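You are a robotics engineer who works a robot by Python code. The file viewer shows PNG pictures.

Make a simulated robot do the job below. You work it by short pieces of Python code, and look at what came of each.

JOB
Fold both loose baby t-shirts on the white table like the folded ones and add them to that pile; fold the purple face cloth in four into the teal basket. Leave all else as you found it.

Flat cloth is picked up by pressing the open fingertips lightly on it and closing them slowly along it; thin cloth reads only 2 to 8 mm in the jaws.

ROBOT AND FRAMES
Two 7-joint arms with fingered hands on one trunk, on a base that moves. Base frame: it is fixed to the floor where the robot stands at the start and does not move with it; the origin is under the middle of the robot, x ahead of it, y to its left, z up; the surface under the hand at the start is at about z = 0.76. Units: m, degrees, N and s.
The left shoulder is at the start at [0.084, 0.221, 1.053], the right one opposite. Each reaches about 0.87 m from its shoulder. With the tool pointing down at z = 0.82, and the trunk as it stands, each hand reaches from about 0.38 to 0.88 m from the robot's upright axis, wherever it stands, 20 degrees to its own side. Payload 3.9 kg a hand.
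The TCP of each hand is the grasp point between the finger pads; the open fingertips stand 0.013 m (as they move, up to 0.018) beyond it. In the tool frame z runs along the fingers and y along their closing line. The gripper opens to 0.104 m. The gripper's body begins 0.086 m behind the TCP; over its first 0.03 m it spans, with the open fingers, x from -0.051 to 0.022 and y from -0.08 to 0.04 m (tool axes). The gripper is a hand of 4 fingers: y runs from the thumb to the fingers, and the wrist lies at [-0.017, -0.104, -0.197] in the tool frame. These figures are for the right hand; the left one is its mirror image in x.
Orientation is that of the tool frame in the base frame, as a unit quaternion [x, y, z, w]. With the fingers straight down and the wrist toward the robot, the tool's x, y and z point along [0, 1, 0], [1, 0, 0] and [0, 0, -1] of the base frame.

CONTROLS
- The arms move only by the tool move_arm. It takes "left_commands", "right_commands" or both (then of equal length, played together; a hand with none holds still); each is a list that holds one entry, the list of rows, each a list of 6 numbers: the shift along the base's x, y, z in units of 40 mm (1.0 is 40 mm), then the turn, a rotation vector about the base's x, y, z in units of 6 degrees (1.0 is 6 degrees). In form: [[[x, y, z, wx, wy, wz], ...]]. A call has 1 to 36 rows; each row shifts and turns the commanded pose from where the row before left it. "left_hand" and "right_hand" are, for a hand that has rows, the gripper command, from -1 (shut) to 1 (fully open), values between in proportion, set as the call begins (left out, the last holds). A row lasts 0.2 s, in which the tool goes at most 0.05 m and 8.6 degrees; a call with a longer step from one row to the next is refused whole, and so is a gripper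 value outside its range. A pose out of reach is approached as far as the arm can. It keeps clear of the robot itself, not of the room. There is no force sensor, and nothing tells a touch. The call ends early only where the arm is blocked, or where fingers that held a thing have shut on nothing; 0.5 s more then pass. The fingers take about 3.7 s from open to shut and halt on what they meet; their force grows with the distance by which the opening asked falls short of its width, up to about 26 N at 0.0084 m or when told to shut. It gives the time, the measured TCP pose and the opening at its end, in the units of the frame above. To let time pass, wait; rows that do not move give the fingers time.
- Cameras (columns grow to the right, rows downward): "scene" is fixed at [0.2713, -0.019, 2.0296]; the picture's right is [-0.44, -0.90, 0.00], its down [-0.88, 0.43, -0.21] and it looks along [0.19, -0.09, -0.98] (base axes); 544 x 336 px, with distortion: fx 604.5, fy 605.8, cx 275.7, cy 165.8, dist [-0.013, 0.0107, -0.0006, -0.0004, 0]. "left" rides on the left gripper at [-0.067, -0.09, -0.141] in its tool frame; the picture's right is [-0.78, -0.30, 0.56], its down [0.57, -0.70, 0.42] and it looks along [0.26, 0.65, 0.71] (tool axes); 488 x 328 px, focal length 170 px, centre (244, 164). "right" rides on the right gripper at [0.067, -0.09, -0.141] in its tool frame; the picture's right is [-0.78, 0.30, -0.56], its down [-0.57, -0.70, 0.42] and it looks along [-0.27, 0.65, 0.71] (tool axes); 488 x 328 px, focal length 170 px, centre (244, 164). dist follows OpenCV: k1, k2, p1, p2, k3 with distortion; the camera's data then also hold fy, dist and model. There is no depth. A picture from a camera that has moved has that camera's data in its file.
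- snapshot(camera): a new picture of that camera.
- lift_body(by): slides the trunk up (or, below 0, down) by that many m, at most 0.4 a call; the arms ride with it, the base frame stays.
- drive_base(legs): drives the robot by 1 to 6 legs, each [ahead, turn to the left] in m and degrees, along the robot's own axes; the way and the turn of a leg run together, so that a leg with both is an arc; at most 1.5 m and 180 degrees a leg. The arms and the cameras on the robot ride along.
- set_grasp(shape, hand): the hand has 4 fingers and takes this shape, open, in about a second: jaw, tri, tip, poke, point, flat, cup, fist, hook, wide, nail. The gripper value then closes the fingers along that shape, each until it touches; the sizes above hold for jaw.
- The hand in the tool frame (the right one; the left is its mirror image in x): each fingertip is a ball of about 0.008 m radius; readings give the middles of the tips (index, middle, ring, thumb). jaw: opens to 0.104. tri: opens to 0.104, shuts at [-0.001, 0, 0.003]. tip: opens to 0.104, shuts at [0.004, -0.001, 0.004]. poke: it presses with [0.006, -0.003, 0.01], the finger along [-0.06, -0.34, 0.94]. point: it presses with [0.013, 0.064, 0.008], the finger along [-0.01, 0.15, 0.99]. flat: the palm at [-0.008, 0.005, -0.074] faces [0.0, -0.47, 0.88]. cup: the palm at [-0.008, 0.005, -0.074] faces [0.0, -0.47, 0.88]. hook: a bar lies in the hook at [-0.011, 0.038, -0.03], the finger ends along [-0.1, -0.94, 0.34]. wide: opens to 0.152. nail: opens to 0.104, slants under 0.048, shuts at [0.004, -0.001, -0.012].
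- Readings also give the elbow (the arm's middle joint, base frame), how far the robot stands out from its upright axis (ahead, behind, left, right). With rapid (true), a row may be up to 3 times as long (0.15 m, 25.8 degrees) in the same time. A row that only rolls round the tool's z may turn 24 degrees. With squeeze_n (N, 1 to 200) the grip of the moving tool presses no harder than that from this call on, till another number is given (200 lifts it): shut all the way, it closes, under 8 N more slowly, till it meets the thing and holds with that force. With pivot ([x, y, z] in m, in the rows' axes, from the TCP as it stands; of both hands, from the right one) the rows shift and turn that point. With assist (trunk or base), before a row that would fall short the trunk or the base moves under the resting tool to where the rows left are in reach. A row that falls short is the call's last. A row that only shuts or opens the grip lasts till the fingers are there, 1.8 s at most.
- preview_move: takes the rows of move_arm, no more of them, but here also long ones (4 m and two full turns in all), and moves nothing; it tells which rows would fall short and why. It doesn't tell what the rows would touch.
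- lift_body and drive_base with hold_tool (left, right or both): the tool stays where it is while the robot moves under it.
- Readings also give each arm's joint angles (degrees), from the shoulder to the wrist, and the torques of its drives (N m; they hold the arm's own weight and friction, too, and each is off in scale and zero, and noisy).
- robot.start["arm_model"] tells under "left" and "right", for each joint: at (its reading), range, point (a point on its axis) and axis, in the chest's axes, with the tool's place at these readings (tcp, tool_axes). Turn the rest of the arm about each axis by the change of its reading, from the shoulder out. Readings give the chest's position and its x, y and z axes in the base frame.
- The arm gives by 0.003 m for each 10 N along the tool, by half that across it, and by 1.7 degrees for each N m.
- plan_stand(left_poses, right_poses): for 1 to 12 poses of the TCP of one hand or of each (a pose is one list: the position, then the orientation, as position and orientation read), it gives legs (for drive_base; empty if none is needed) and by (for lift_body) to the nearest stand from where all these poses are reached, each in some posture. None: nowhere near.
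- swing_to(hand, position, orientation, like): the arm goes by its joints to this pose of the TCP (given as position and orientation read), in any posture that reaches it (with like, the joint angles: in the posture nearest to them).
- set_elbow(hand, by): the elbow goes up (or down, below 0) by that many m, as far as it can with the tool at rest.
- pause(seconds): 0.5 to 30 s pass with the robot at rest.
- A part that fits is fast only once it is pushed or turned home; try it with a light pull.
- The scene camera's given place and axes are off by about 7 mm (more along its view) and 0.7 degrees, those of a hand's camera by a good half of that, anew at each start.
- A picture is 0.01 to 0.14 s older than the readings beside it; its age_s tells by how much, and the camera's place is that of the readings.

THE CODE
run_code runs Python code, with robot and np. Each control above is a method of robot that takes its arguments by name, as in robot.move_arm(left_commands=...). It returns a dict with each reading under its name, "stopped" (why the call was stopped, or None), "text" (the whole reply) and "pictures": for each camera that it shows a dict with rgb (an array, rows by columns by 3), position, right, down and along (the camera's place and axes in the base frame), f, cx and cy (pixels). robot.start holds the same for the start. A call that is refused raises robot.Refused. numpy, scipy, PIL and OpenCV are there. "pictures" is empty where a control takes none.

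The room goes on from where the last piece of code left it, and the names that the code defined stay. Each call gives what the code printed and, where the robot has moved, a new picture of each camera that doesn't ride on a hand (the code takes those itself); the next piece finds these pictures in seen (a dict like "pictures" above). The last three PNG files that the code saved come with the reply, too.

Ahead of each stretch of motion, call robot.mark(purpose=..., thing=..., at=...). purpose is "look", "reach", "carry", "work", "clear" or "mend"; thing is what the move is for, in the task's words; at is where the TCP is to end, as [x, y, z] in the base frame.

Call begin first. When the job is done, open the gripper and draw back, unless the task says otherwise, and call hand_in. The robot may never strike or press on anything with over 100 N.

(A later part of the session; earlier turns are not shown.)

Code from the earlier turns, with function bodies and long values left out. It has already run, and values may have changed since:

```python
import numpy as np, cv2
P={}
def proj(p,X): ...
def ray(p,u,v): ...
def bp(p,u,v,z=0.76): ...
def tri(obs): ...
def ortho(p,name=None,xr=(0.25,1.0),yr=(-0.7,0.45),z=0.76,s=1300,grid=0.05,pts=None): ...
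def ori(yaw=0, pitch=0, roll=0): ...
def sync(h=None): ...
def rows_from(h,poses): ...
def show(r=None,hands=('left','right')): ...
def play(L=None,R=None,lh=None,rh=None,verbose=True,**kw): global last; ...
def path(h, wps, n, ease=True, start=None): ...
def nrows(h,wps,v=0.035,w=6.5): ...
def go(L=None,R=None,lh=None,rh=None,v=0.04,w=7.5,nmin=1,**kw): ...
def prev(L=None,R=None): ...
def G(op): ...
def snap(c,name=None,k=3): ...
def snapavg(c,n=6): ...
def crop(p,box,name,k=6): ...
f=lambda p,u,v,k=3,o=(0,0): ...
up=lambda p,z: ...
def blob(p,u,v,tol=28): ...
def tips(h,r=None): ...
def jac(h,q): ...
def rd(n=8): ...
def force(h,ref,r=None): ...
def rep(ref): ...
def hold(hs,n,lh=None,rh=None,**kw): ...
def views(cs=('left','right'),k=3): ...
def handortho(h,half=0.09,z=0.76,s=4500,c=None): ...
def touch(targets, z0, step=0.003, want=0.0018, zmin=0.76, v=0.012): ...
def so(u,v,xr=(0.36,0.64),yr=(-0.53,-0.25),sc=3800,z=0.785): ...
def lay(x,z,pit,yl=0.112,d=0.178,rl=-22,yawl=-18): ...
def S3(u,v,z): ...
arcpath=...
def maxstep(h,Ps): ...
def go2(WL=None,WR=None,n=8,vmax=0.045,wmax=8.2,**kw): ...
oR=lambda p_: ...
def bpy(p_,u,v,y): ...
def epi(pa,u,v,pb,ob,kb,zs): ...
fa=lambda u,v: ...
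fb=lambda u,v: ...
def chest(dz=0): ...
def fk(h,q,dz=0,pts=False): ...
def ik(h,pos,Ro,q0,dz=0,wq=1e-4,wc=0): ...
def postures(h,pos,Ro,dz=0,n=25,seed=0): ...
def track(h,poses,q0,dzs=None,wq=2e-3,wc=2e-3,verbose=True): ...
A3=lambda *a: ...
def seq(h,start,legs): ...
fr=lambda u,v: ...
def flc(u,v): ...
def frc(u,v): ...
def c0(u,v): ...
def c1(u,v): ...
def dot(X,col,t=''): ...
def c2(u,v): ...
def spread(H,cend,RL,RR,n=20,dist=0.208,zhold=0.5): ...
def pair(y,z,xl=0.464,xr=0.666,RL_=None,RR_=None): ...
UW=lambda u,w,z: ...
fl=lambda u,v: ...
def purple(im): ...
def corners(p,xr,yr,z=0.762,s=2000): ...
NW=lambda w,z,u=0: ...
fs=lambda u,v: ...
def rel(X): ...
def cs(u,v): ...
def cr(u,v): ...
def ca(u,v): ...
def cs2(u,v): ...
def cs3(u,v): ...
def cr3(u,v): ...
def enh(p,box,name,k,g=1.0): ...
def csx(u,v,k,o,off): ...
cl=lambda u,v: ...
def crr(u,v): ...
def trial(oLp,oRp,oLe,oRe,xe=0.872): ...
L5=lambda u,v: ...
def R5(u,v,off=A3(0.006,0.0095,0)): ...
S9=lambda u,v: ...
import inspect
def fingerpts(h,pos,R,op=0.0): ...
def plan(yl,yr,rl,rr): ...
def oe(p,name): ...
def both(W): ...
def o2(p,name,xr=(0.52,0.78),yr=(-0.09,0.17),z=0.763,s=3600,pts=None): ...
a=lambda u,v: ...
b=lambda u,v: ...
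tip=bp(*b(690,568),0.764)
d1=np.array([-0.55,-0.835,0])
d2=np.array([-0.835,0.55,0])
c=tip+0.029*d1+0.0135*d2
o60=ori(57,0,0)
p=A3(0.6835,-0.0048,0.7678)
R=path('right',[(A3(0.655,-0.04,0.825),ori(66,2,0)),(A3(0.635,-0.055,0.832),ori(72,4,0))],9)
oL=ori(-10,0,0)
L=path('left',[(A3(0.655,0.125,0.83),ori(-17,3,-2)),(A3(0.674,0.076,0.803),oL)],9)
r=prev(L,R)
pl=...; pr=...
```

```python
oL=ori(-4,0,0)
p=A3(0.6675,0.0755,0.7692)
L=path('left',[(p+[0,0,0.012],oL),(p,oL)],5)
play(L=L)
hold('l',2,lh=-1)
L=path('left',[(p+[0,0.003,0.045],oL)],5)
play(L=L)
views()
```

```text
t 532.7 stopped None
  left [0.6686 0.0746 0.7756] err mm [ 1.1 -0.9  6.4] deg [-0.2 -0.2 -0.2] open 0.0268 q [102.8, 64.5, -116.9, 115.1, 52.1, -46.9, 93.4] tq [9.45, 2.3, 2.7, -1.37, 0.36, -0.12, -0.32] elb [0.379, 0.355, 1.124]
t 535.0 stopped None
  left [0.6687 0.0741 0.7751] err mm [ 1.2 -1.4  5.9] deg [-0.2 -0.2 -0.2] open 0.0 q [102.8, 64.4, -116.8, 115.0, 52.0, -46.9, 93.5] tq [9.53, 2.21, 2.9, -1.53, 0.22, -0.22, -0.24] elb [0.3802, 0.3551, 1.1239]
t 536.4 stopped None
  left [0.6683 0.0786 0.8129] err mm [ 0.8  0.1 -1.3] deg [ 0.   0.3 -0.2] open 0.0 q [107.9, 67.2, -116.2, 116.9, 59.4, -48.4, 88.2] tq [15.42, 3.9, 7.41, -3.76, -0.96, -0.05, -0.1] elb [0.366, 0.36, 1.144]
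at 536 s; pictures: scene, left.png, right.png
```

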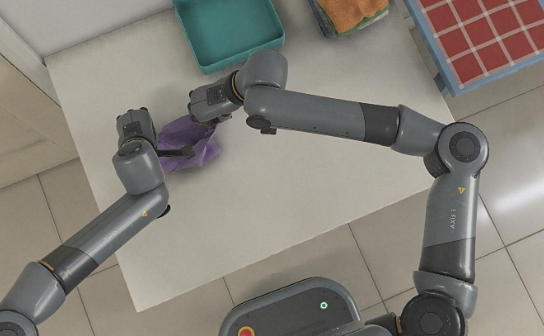

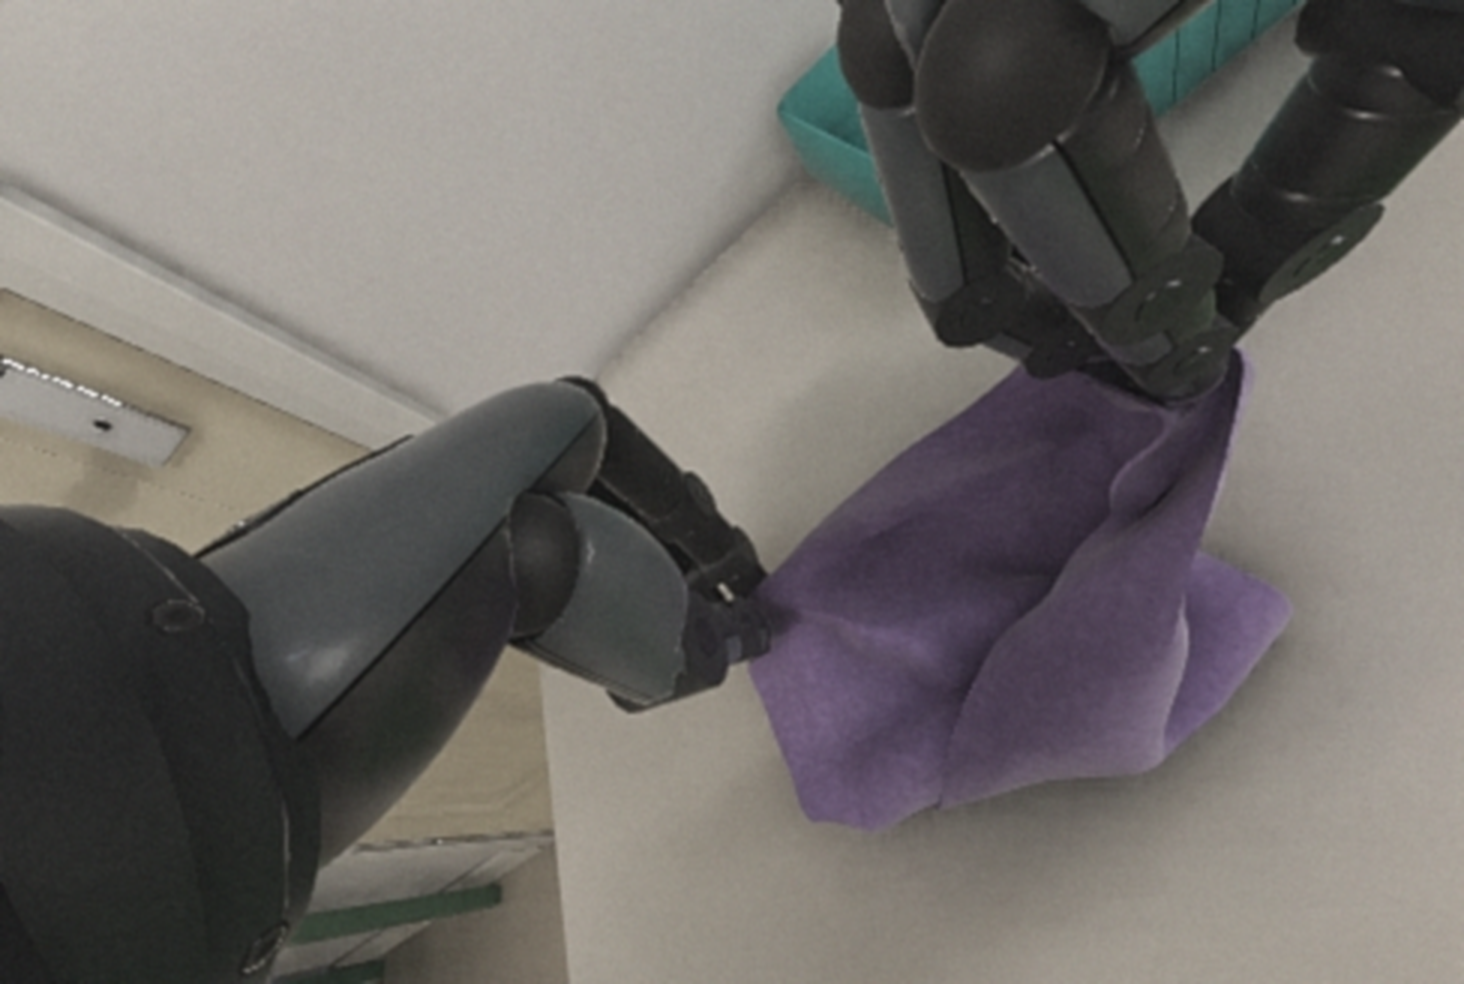

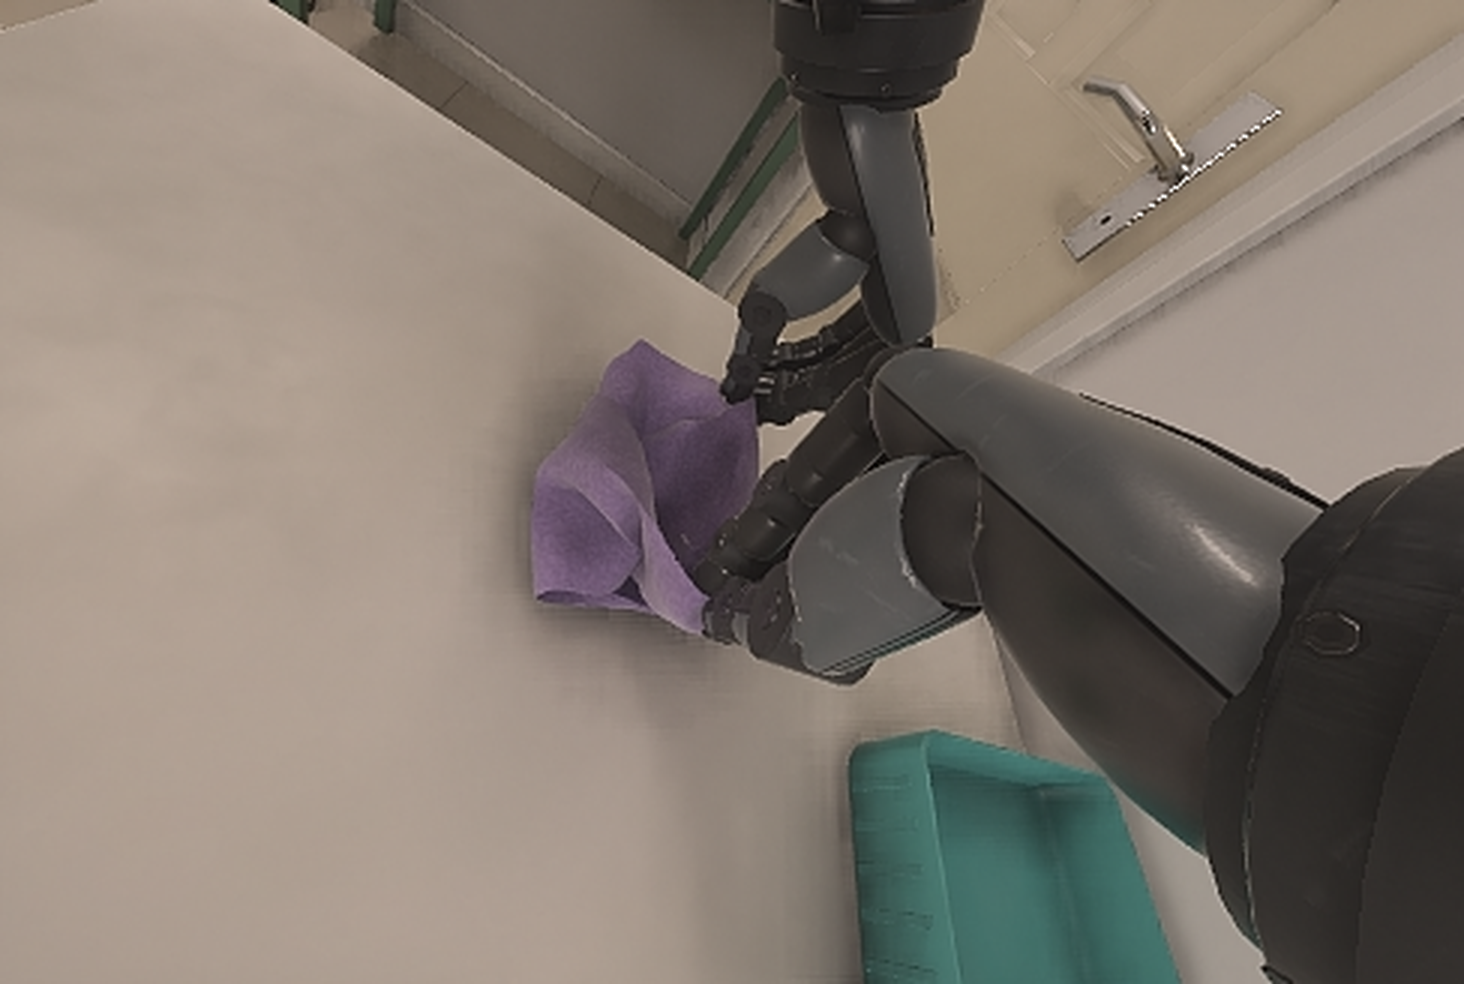

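```python
WL=[(A3(0.64,0.115,0.88),ori(-6,4,-3)),(A3(0.575,0.15,0.96),ori(-10,12,-8)),(A3(0.50,0.165,1.02),ori(-12,20,-12))]
WR=[(A3(0.62,-0.055,0.895),ori(75,8,0)),(A3(0.572,-0.043,0.975),ori(80,16,4)),(A3(0.497,-0.037,1.033),ori(85,24,8))]
L=arcpath('left',WL,16);R=arcpath('right',WR,16)
r=prev(L,R)
if 'every row is in reach' in r['text']:
    robot.mark(purpose='mend',thing='purple face cloth',at=[0.5,0.165,1.02])
    play(L,R)
    views()
```

```text
left hand would fall short: row 14, 15, 16 (row 14: joint 1, 4 at its end (1 is at the shoulder); short by 0.018 m and 2.0 degrees; another posture of the arm reaches the last pose; with assist the robot looks for a place from which the rows are in reach)
left fingertips at the last pose, as now bent (base frame): [[0.503, 0.157, 1.018], [0.504, 0.174, 1.013], [0.506, 0.193, 1.013], [0.491, 0.167, 1.013]]
right fingertips at the last pose, as now bent (base frame): [[0.488, -0.036, 1.031], [0.507, -0.032, 1.03], [0.524, -0.039, 1.029], [0.497, -0.044, 1.027]]
at 536 s; pictures: scene
```

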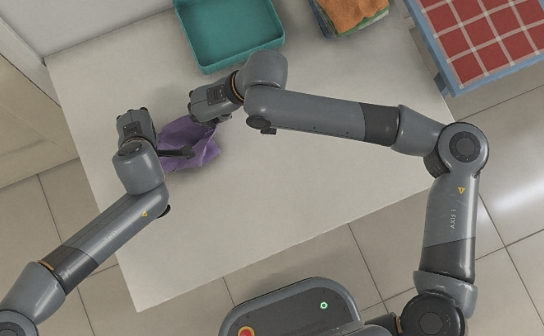

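```python
WL=[(A3(0.65,0.115,0.88),ori(-6,2,-3)),(A3(0.60,0.155,0.96),ori(-10,5,-8)),(A3(0.545,0.172,1.015),ori(-12,8,-12))]
WR=[(A3(0.625,-0.052,0.895),ori(72,8,0)),(A3(0.595,-0.038,0.975),ori(72,14,0)),(A3(0.542,-0.030,1.028),ori(70,18,0))]
L=arcpath('left',WL,16);R=arcpath('right',WR,16)
DL=[(A3(0.57,0.172,0.965),ori(-12,6,-10)),(A3(0.63,0.172,0.89),ori(-10,3,-8)),(A3(0.70,0.172,0.825),ori(-8,0,-5)),(A3(0.79,0.172,0.785),ori(-6,0,-4))]
DR=[(A3(0.567,-0.03,0.975),ori(68,16,0)),(A3(0.63,-0.03,0.90),ori(62,14,-4)),(A3(0.705,-0.03,0.835),ori(56,12,-8)),(A3(0.797,-0.03,0.79),ori(50,14,-12))]
L2=path('left',DL,18,start=L[-1]);R2=path('right',DR,18,start=R[-1])
r=prev(L+L2,R+R2)
```

```text
every row is in reach
left fingertips at the last pose, as now bent (base frame): [[0.792, 0.165, 0.78], [0.792, 0.183, 0.779], [0.793, 0.201, 0.782], [0.779, 0.174, 0.782]]
right fingertips at the last pose, as now bent (base frame): [[0.791, -0.026, 0.786], [0.808, -0.033, 0.79], [0.818, -0.048, 0.796], [0.794, -0.038, 0.787]]
at 536 s; pictures: scene
```

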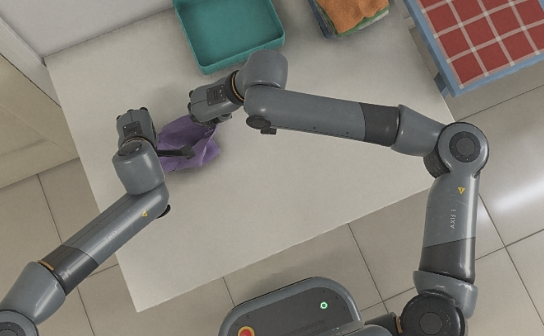

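```python
robot.mark(purpose='mend',thing='purple face cloth',at=[0.545,0.172,1.015])
play(L,R)
views()
```

```text
t 540.1 stopped None
  left [0.5445 0.1705 1.014 ] err mm [-0.5 -1.5 -1. ] deg [ 0.1  0.5 -0.2] open 0.0 q [128.1, 114.9, -104.1, 141.8, 91.7, -56.7, 54.3] tq [6.71, -1.91, 5.99, -6.67, -1.79, -0.69, -0.38] elb [0.1691, 0.4769, 1.115]
  right [ 0.5403 -0.0274  1.0289] err mm [-1.7  2.6  0.9] deg [-0.2 -0.2 -0.2] open 0.0 q [82.4, 67.6, -49.3, 119.0, 111.4, -51.4, -2.2] tq [14.29, 6.58, 12.45, -4.83, -1.81, -0.16, -0.14] elb [0.296, -0.451, 1.0809]
at 541 s; pictures: scene, left.png, right.png
```

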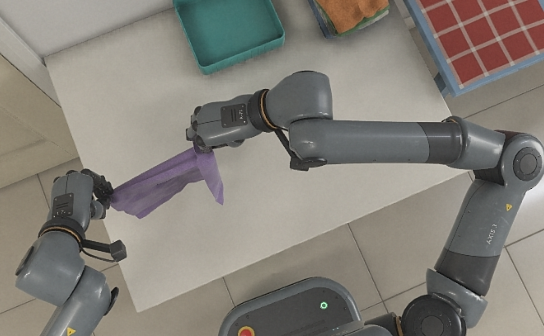

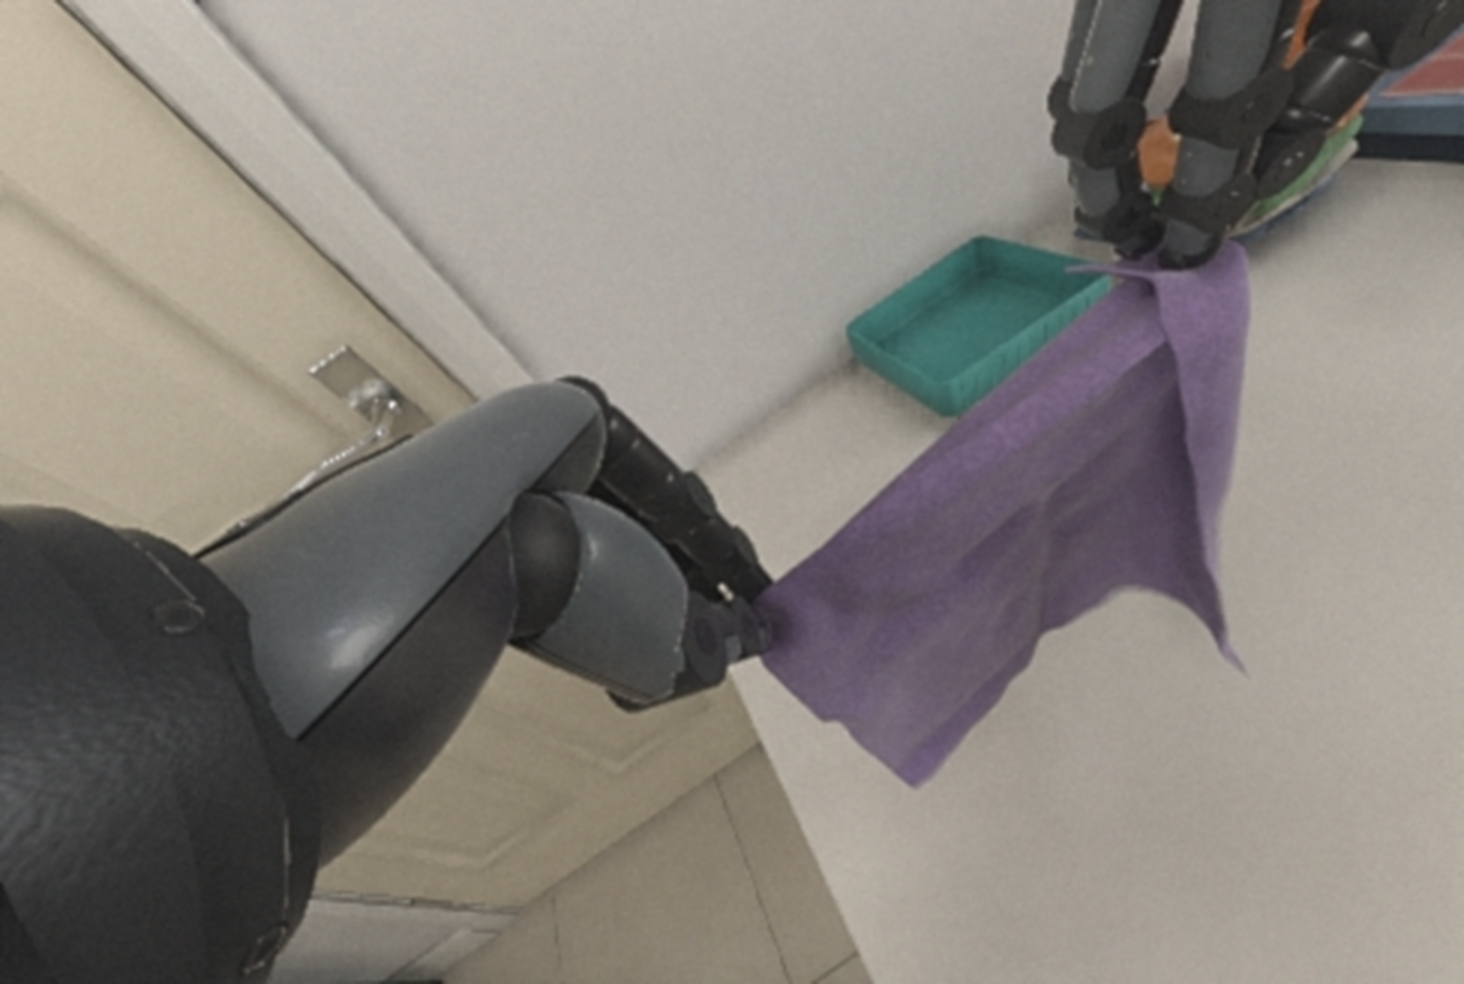

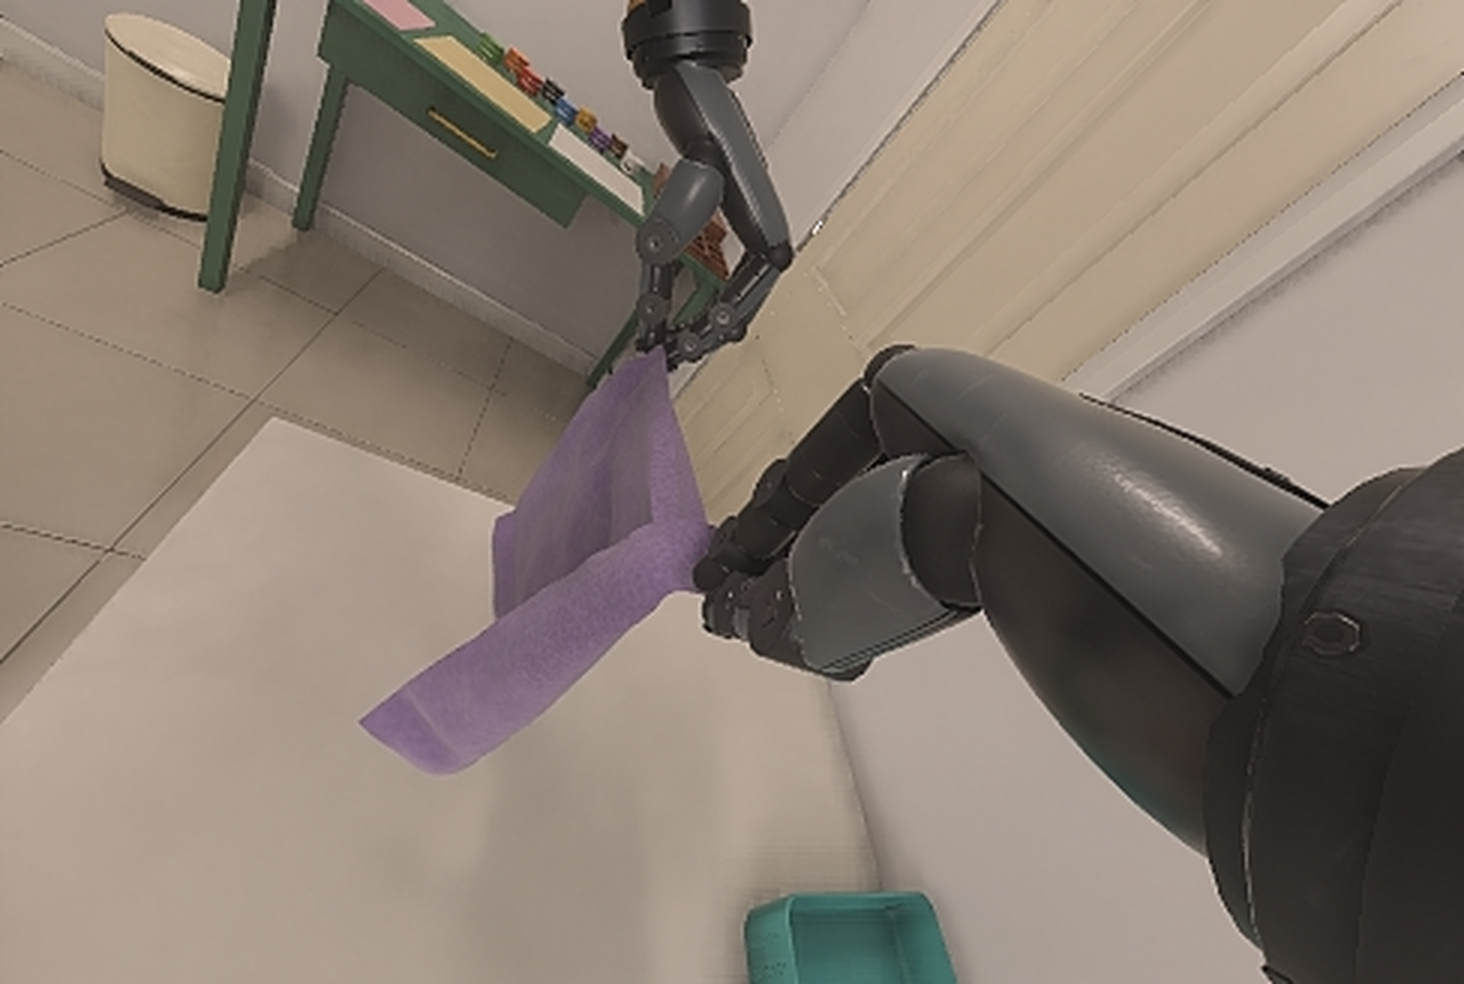

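```python
DL=[(A3(0.552,0.176,1.0),ori(-12,7,-12)),(A3(0.575,0.186,0.962),ori(-12,6,-10)),(A3(0.625,0.192,0.905),ori(-10,3,-8)),(A3(0.69,0.194,0.845),ori(-8,0,-5)),(A3(0.748,0.194,0.80),ori(-6,0,-4))]
DR=[(A3(0.548,-0.016,1.012),ori(108,16,-8)),(A3(0.572,-0.007,0.972),ori(122,14,-14)),(A3(0.624,-0.002,0.915),ori(122,12,-20)),(A3(0.692,-0.001,0.855),ori(118,10,-26)),(A3(0.752,-0.001,0.808),ori(112,8,-32))]
La=path('left',DL[:2],10);Ra=path('right',DR[:2],10)
Lb=path('left',DL[2:],14,start=La[-1]);Rb=path('right',DR[2:],14,start=Ra[-1])
r=prev(La+Lb,Ra+Rb)
if 'every row is in reach' in r['text']:
    robot.mark(purpose='mend',thing='purple face cloth',at=[0.748,0.194,0.80])
    play(La,Ra); views()
```

```text
every row is in reach
left fingertips at the last pose, as now bent (base frame): [[0.75, 0.187, 0.795], [0.75, 0.205, 0.794], [0.751, 0.223, 0.797], [0.738, 0.196, 0.797]]
right fingertips at the last pose, as now bent (base frame): [[0.746, -0.001, 0.803], [0.759, 0.009, 0.811], [0.774, 0.009, 0.823], [0.757, -0.006, 0.806]]
t 544.2 stopped None
  left [0.5746 0.1864 0.9606] err mm [-0.4  0.4 -1.4] deg [0.4 0.3 0. ] open 0.0 q [120.6, 111.2, -108.2, 138.5, 84.3, -50.5, 53.1] tq [8.36, -1.86, 7.05, -3.81, -1.15, 0.63, -0.09] elb [0.185, 0.474, 1.1201]
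  right [ 0.5709 -0.007   0.9729] err mm [-1.1 -0.   0.9] deg [ 0.  -0.3 -0.3] open 0.0 q [79.4, 41.8, -43.7, 86.4, 127.8, -83.2, -67.5] tq [18.81, 4.97, 13.09, 1.33, 0.4, 0.87, 0.0] elb [0.373, -0.362, 1.0271]
at 545 s; pictures: scene, left.png, right.png
```

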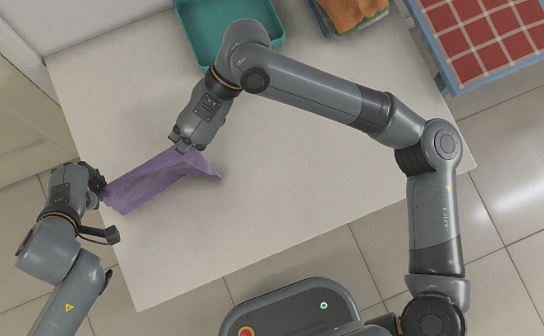

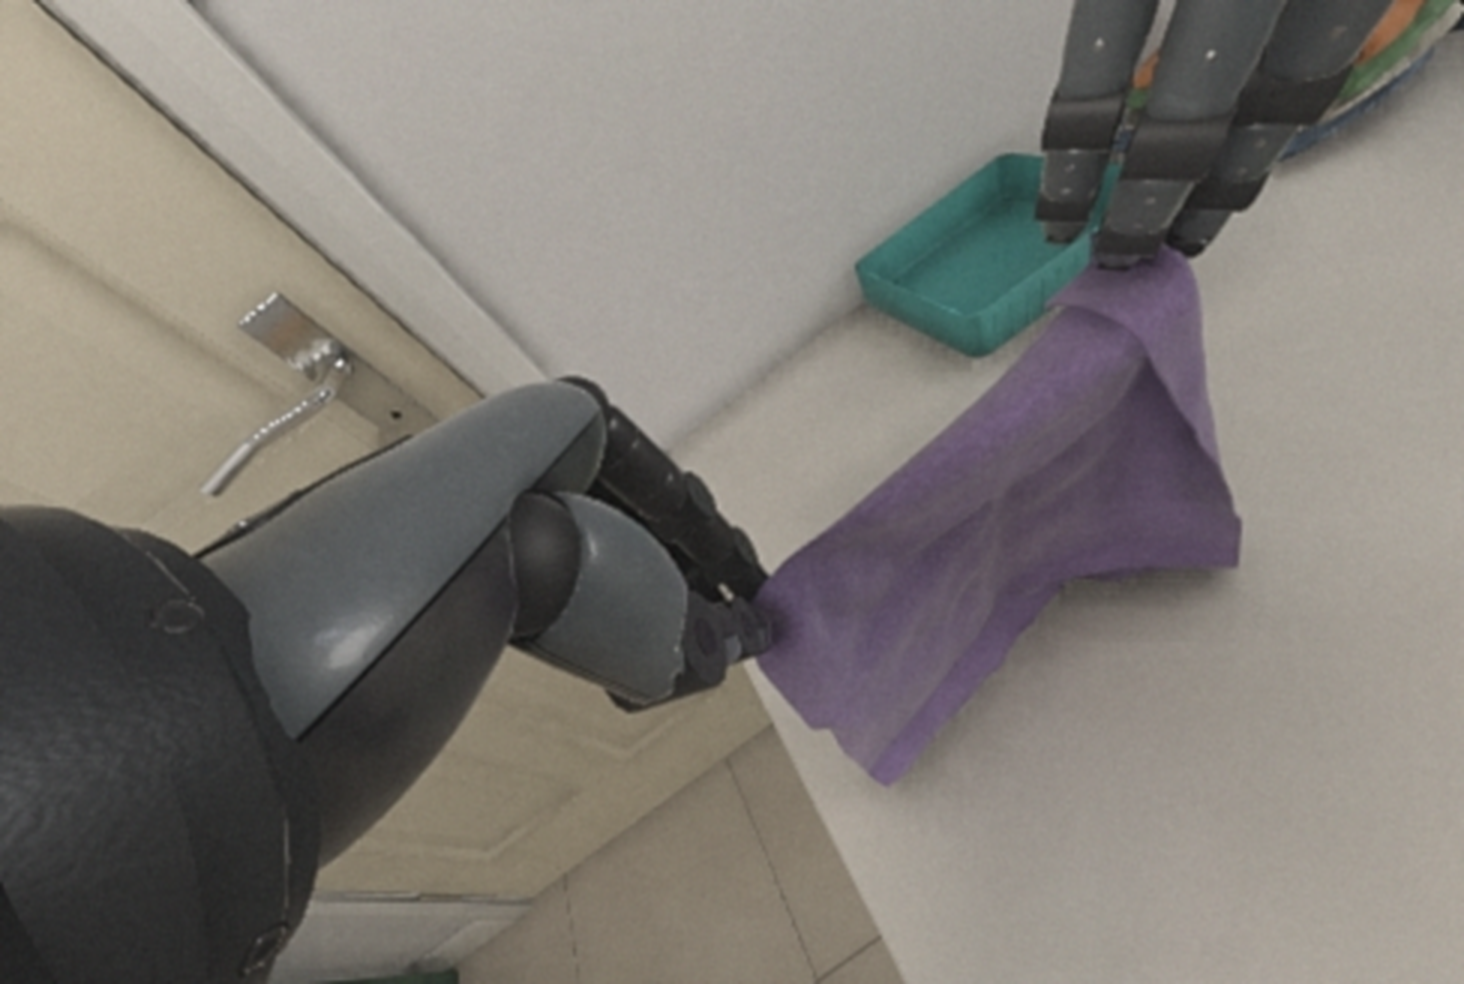

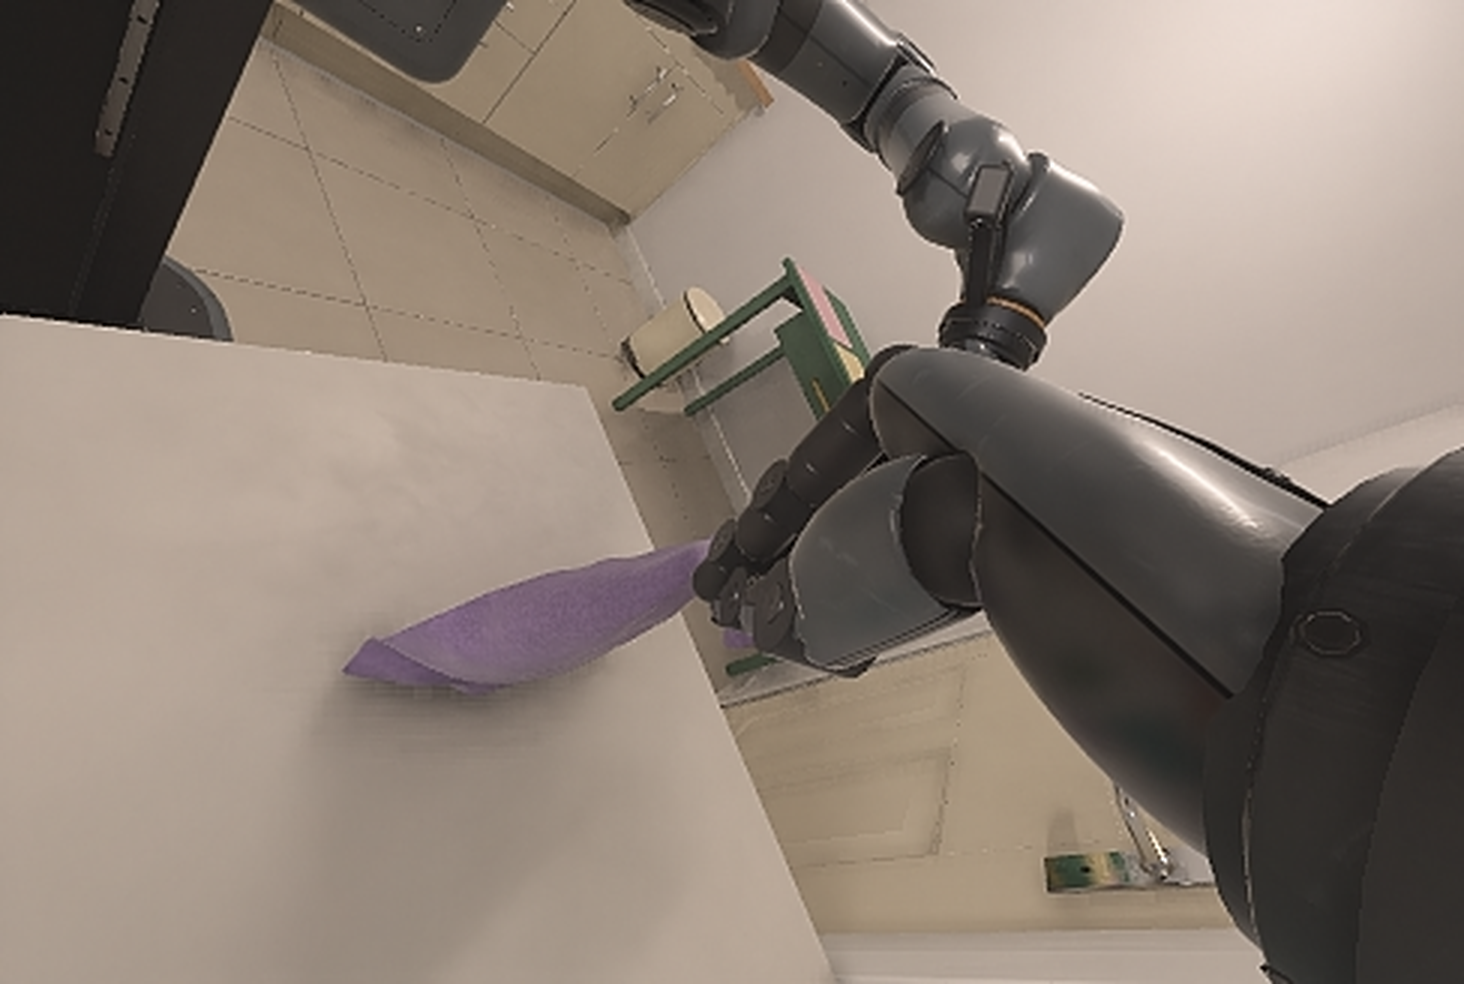

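```python
DL=[(A3(0.635,0.192,0.915),ori(-10,3,-8)),(A3(0.70,0.194,0.85),ori(-8,0,-5)),(A3(0.752,0.194,0.80),ori(-6,0,-4))]
DR=[(A3(0.635,-0.002,0.925),ori(122,12,-20)),(A3(0.703,-0.001,0.86),ori(118,10,-27)),(A3(0.757,-0.001,0.81),ori(112,8,-34))]
Lb=arcpath('left',DL,14);Rb=arcpath('right',DR,14)
r=prev(Lb,Rb)
if 'every row is in reach' in r['text']:
    play(Lb,Rb); views()
```

```text
every row is in reach
left fingertips at the last pose, as now bent (base frame): [[0.754, 0.187, 0.796], [0.754, 0.205, 0.794], [0.755, 0.223, 0.797], [0.742, 0.196, 0.797]]
right fingertips at the last pose, as now bent (base frame): [[0.753, -0.004, 0.804], [0.765, 0.01, 0.813], [0.779, 0.009, 0.826], [0.76, -0.003, 0.811]]
t 548.2 stopped None
  left [0.7524 0.1938 0.7993] err mm [ 0.4 -0.2 -0.7] deg [ 0.   0.5 -0.3] open 0.0 q [103.6, 70.6, -119.4, 97.6, 77.5, -31.3, 59.5] tq [16.89, 4.2, 7.16, -4.08, -0.97, 0.36, -0.03] elb [0.359, 0.3791, 1.1261]
  right [ 7.55e-01 -4.00e-04  8.11e-01] err mm [-2.   0.6  1. ] deg [ 0.1 -0.3 -0. ] open 0.0 q [74.4, 22.6, -48.1, 52.7, 108.4, -65.0, -100.1] tq [21.63, 5.34, 9.67, 4.34, 0.18, 0.75, 0.06] elb [0.3939, -0.2811, 0.968]
at 548 s; pictures: scene, left.png, right.png
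```

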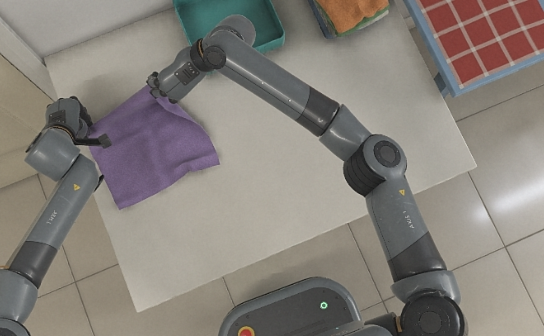

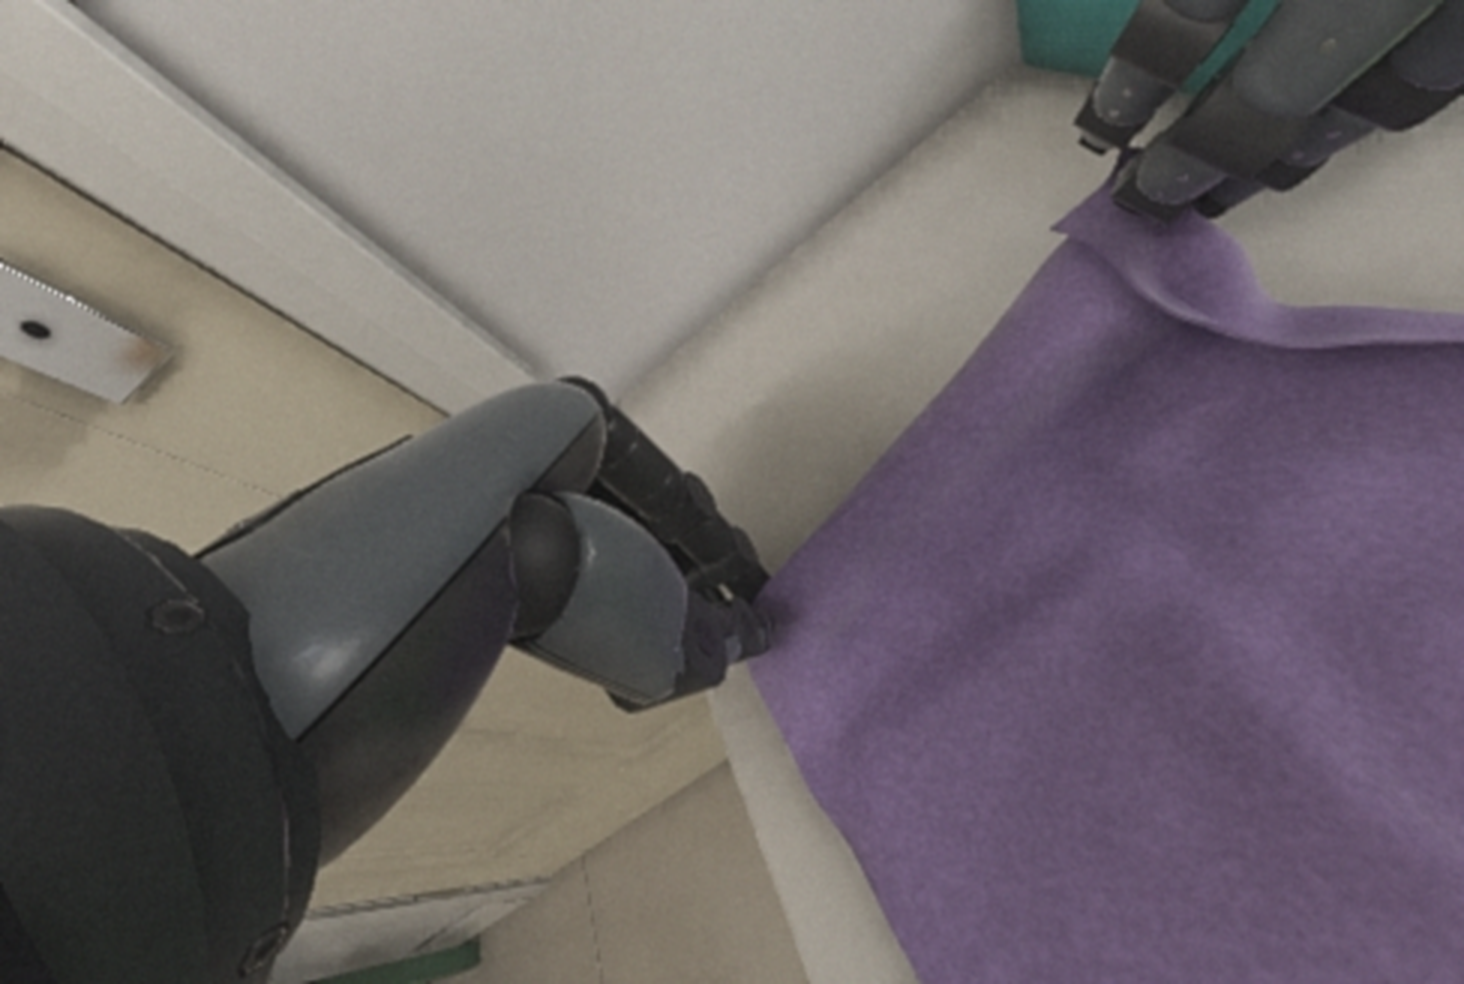

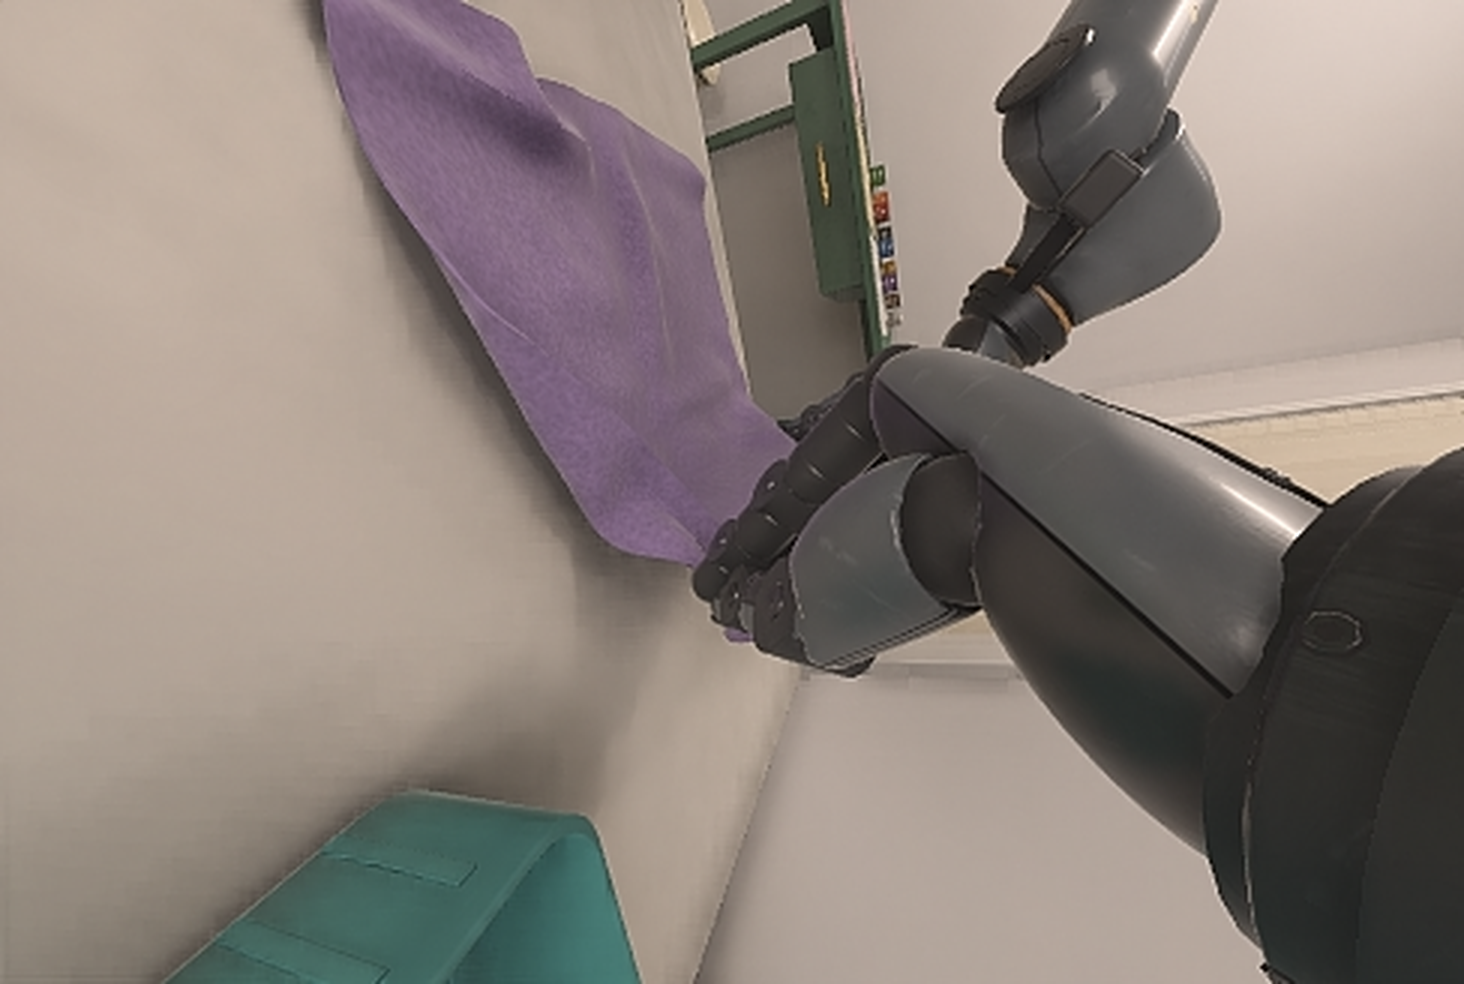

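```python
ps=snapavg('scene',8)
o2(ps,'a.png',xr=(0.48,0.82),yr=(-0.11,0.25),s=2800,z=0.761)
enh(P['right'],(80,0,270,200),'b.png',5,0.9)
```

```text
at 548 s; pictures: a.png, b.png
```

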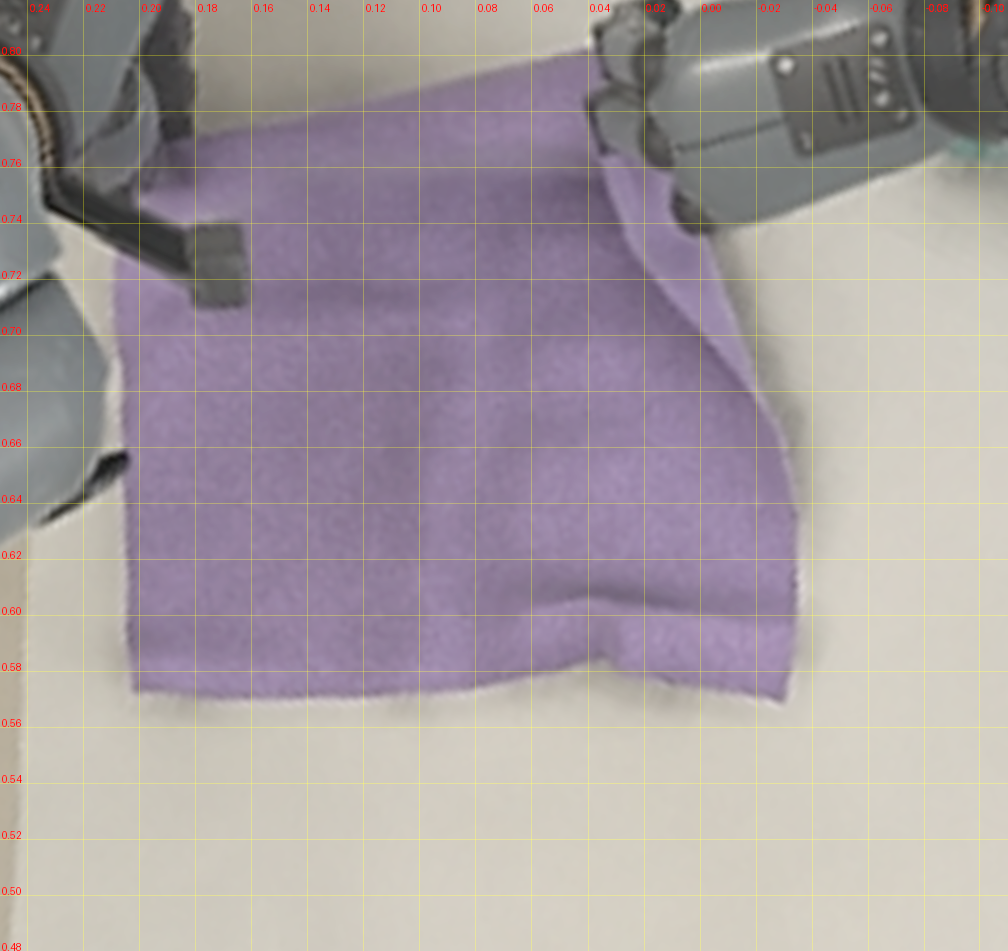

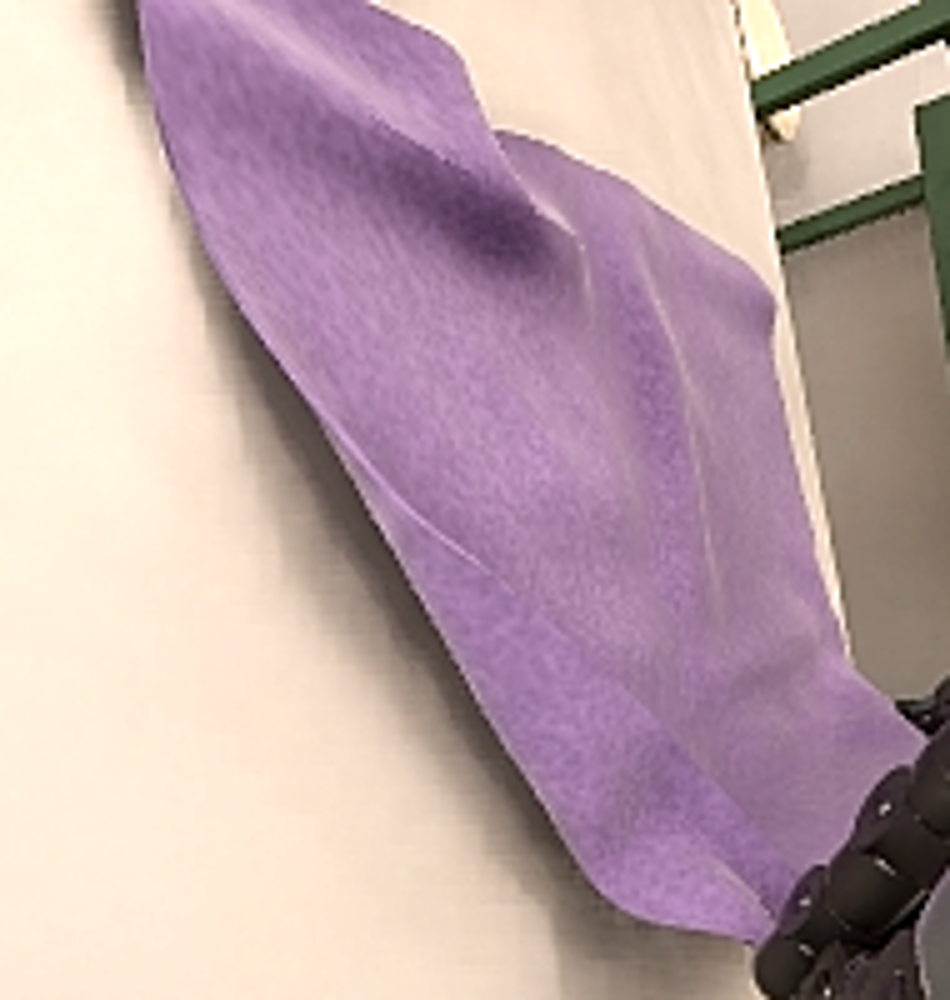

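```python
L=path('left',[(A3(0.757,0.194,0.789),ori(-6,0,-3))],3);R=path('right',[(A3(0.760,-0.003,0.803),ori(112,8,-34))],3)
play(L,R,verbose=False)
hold('lr',1,G(0.028),G(0.03),verbose=False)
L=path('left',[(A3(0.757,0.197,0.815),ori(-6,0,-3)),(A3(0.70,0.205,0.85),ori(-5,2,-3))],14)
R=path('right',[(A3(0.757,-0.022,0.812),ori(110,8,-32)),(A3(0.745,-0.05,0.845),ori(95,8,-24)),(A3(0.70,-0.06,0.86),ori(50,6,-10)),(A3(0.665,-0.05,0.855),ori(12,3,0))],14)
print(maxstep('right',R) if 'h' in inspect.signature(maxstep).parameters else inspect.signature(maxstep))
R=path('right',[(A3(0.757,-0.022,0.812),ori(110,8,-32)),(A3(0.745,-0.05,0.845),ori(95,8,-24)),(A3(0.70,-0.06,0.86),ori(50,6,-10)),(A3(0.665,-0.05,0.855),ori(12,3,0))],20)
L=path('left',[(A3(0.757,0.197,0.815),ori(-6,0,-3)),(A3(0.68,0.205,0.85),ori(-5,2,-3))],20)
r=prev(L,R)
if 'every row is in reach' in r['text']:
    play(L,R)
    ps=snapavg('scene',6); o2(ps,'a.png',xr=(0.48,0.82),yr=(-0.11,0.25),s=2800,z=0.761); views()
```

```text
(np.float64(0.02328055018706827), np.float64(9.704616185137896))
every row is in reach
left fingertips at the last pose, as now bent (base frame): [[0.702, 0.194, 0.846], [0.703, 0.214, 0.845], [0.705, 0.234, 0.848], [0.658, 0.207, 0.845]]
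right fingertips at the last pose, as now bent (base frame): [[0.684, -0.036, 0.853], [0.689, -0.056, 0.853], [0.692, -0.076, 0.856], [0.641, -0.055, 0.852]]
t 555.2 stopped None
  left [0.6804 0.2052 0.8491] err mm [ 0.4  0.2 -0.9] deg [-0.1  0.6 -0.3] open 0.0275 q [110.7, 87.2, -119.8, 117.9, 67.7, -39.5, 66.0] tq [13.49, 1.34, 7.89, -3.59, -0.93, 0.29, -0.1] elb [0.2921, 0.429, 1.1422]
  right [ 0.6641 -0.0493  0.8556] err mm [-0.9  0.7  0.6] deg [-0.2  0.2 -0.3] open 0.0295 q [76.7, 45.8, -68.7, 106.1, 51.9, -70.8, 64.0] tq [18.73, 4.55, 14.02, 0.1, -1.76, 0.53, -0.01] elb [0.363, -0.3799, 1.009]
at 555 s; pictures: scene, a.png, left.png, right.png
```

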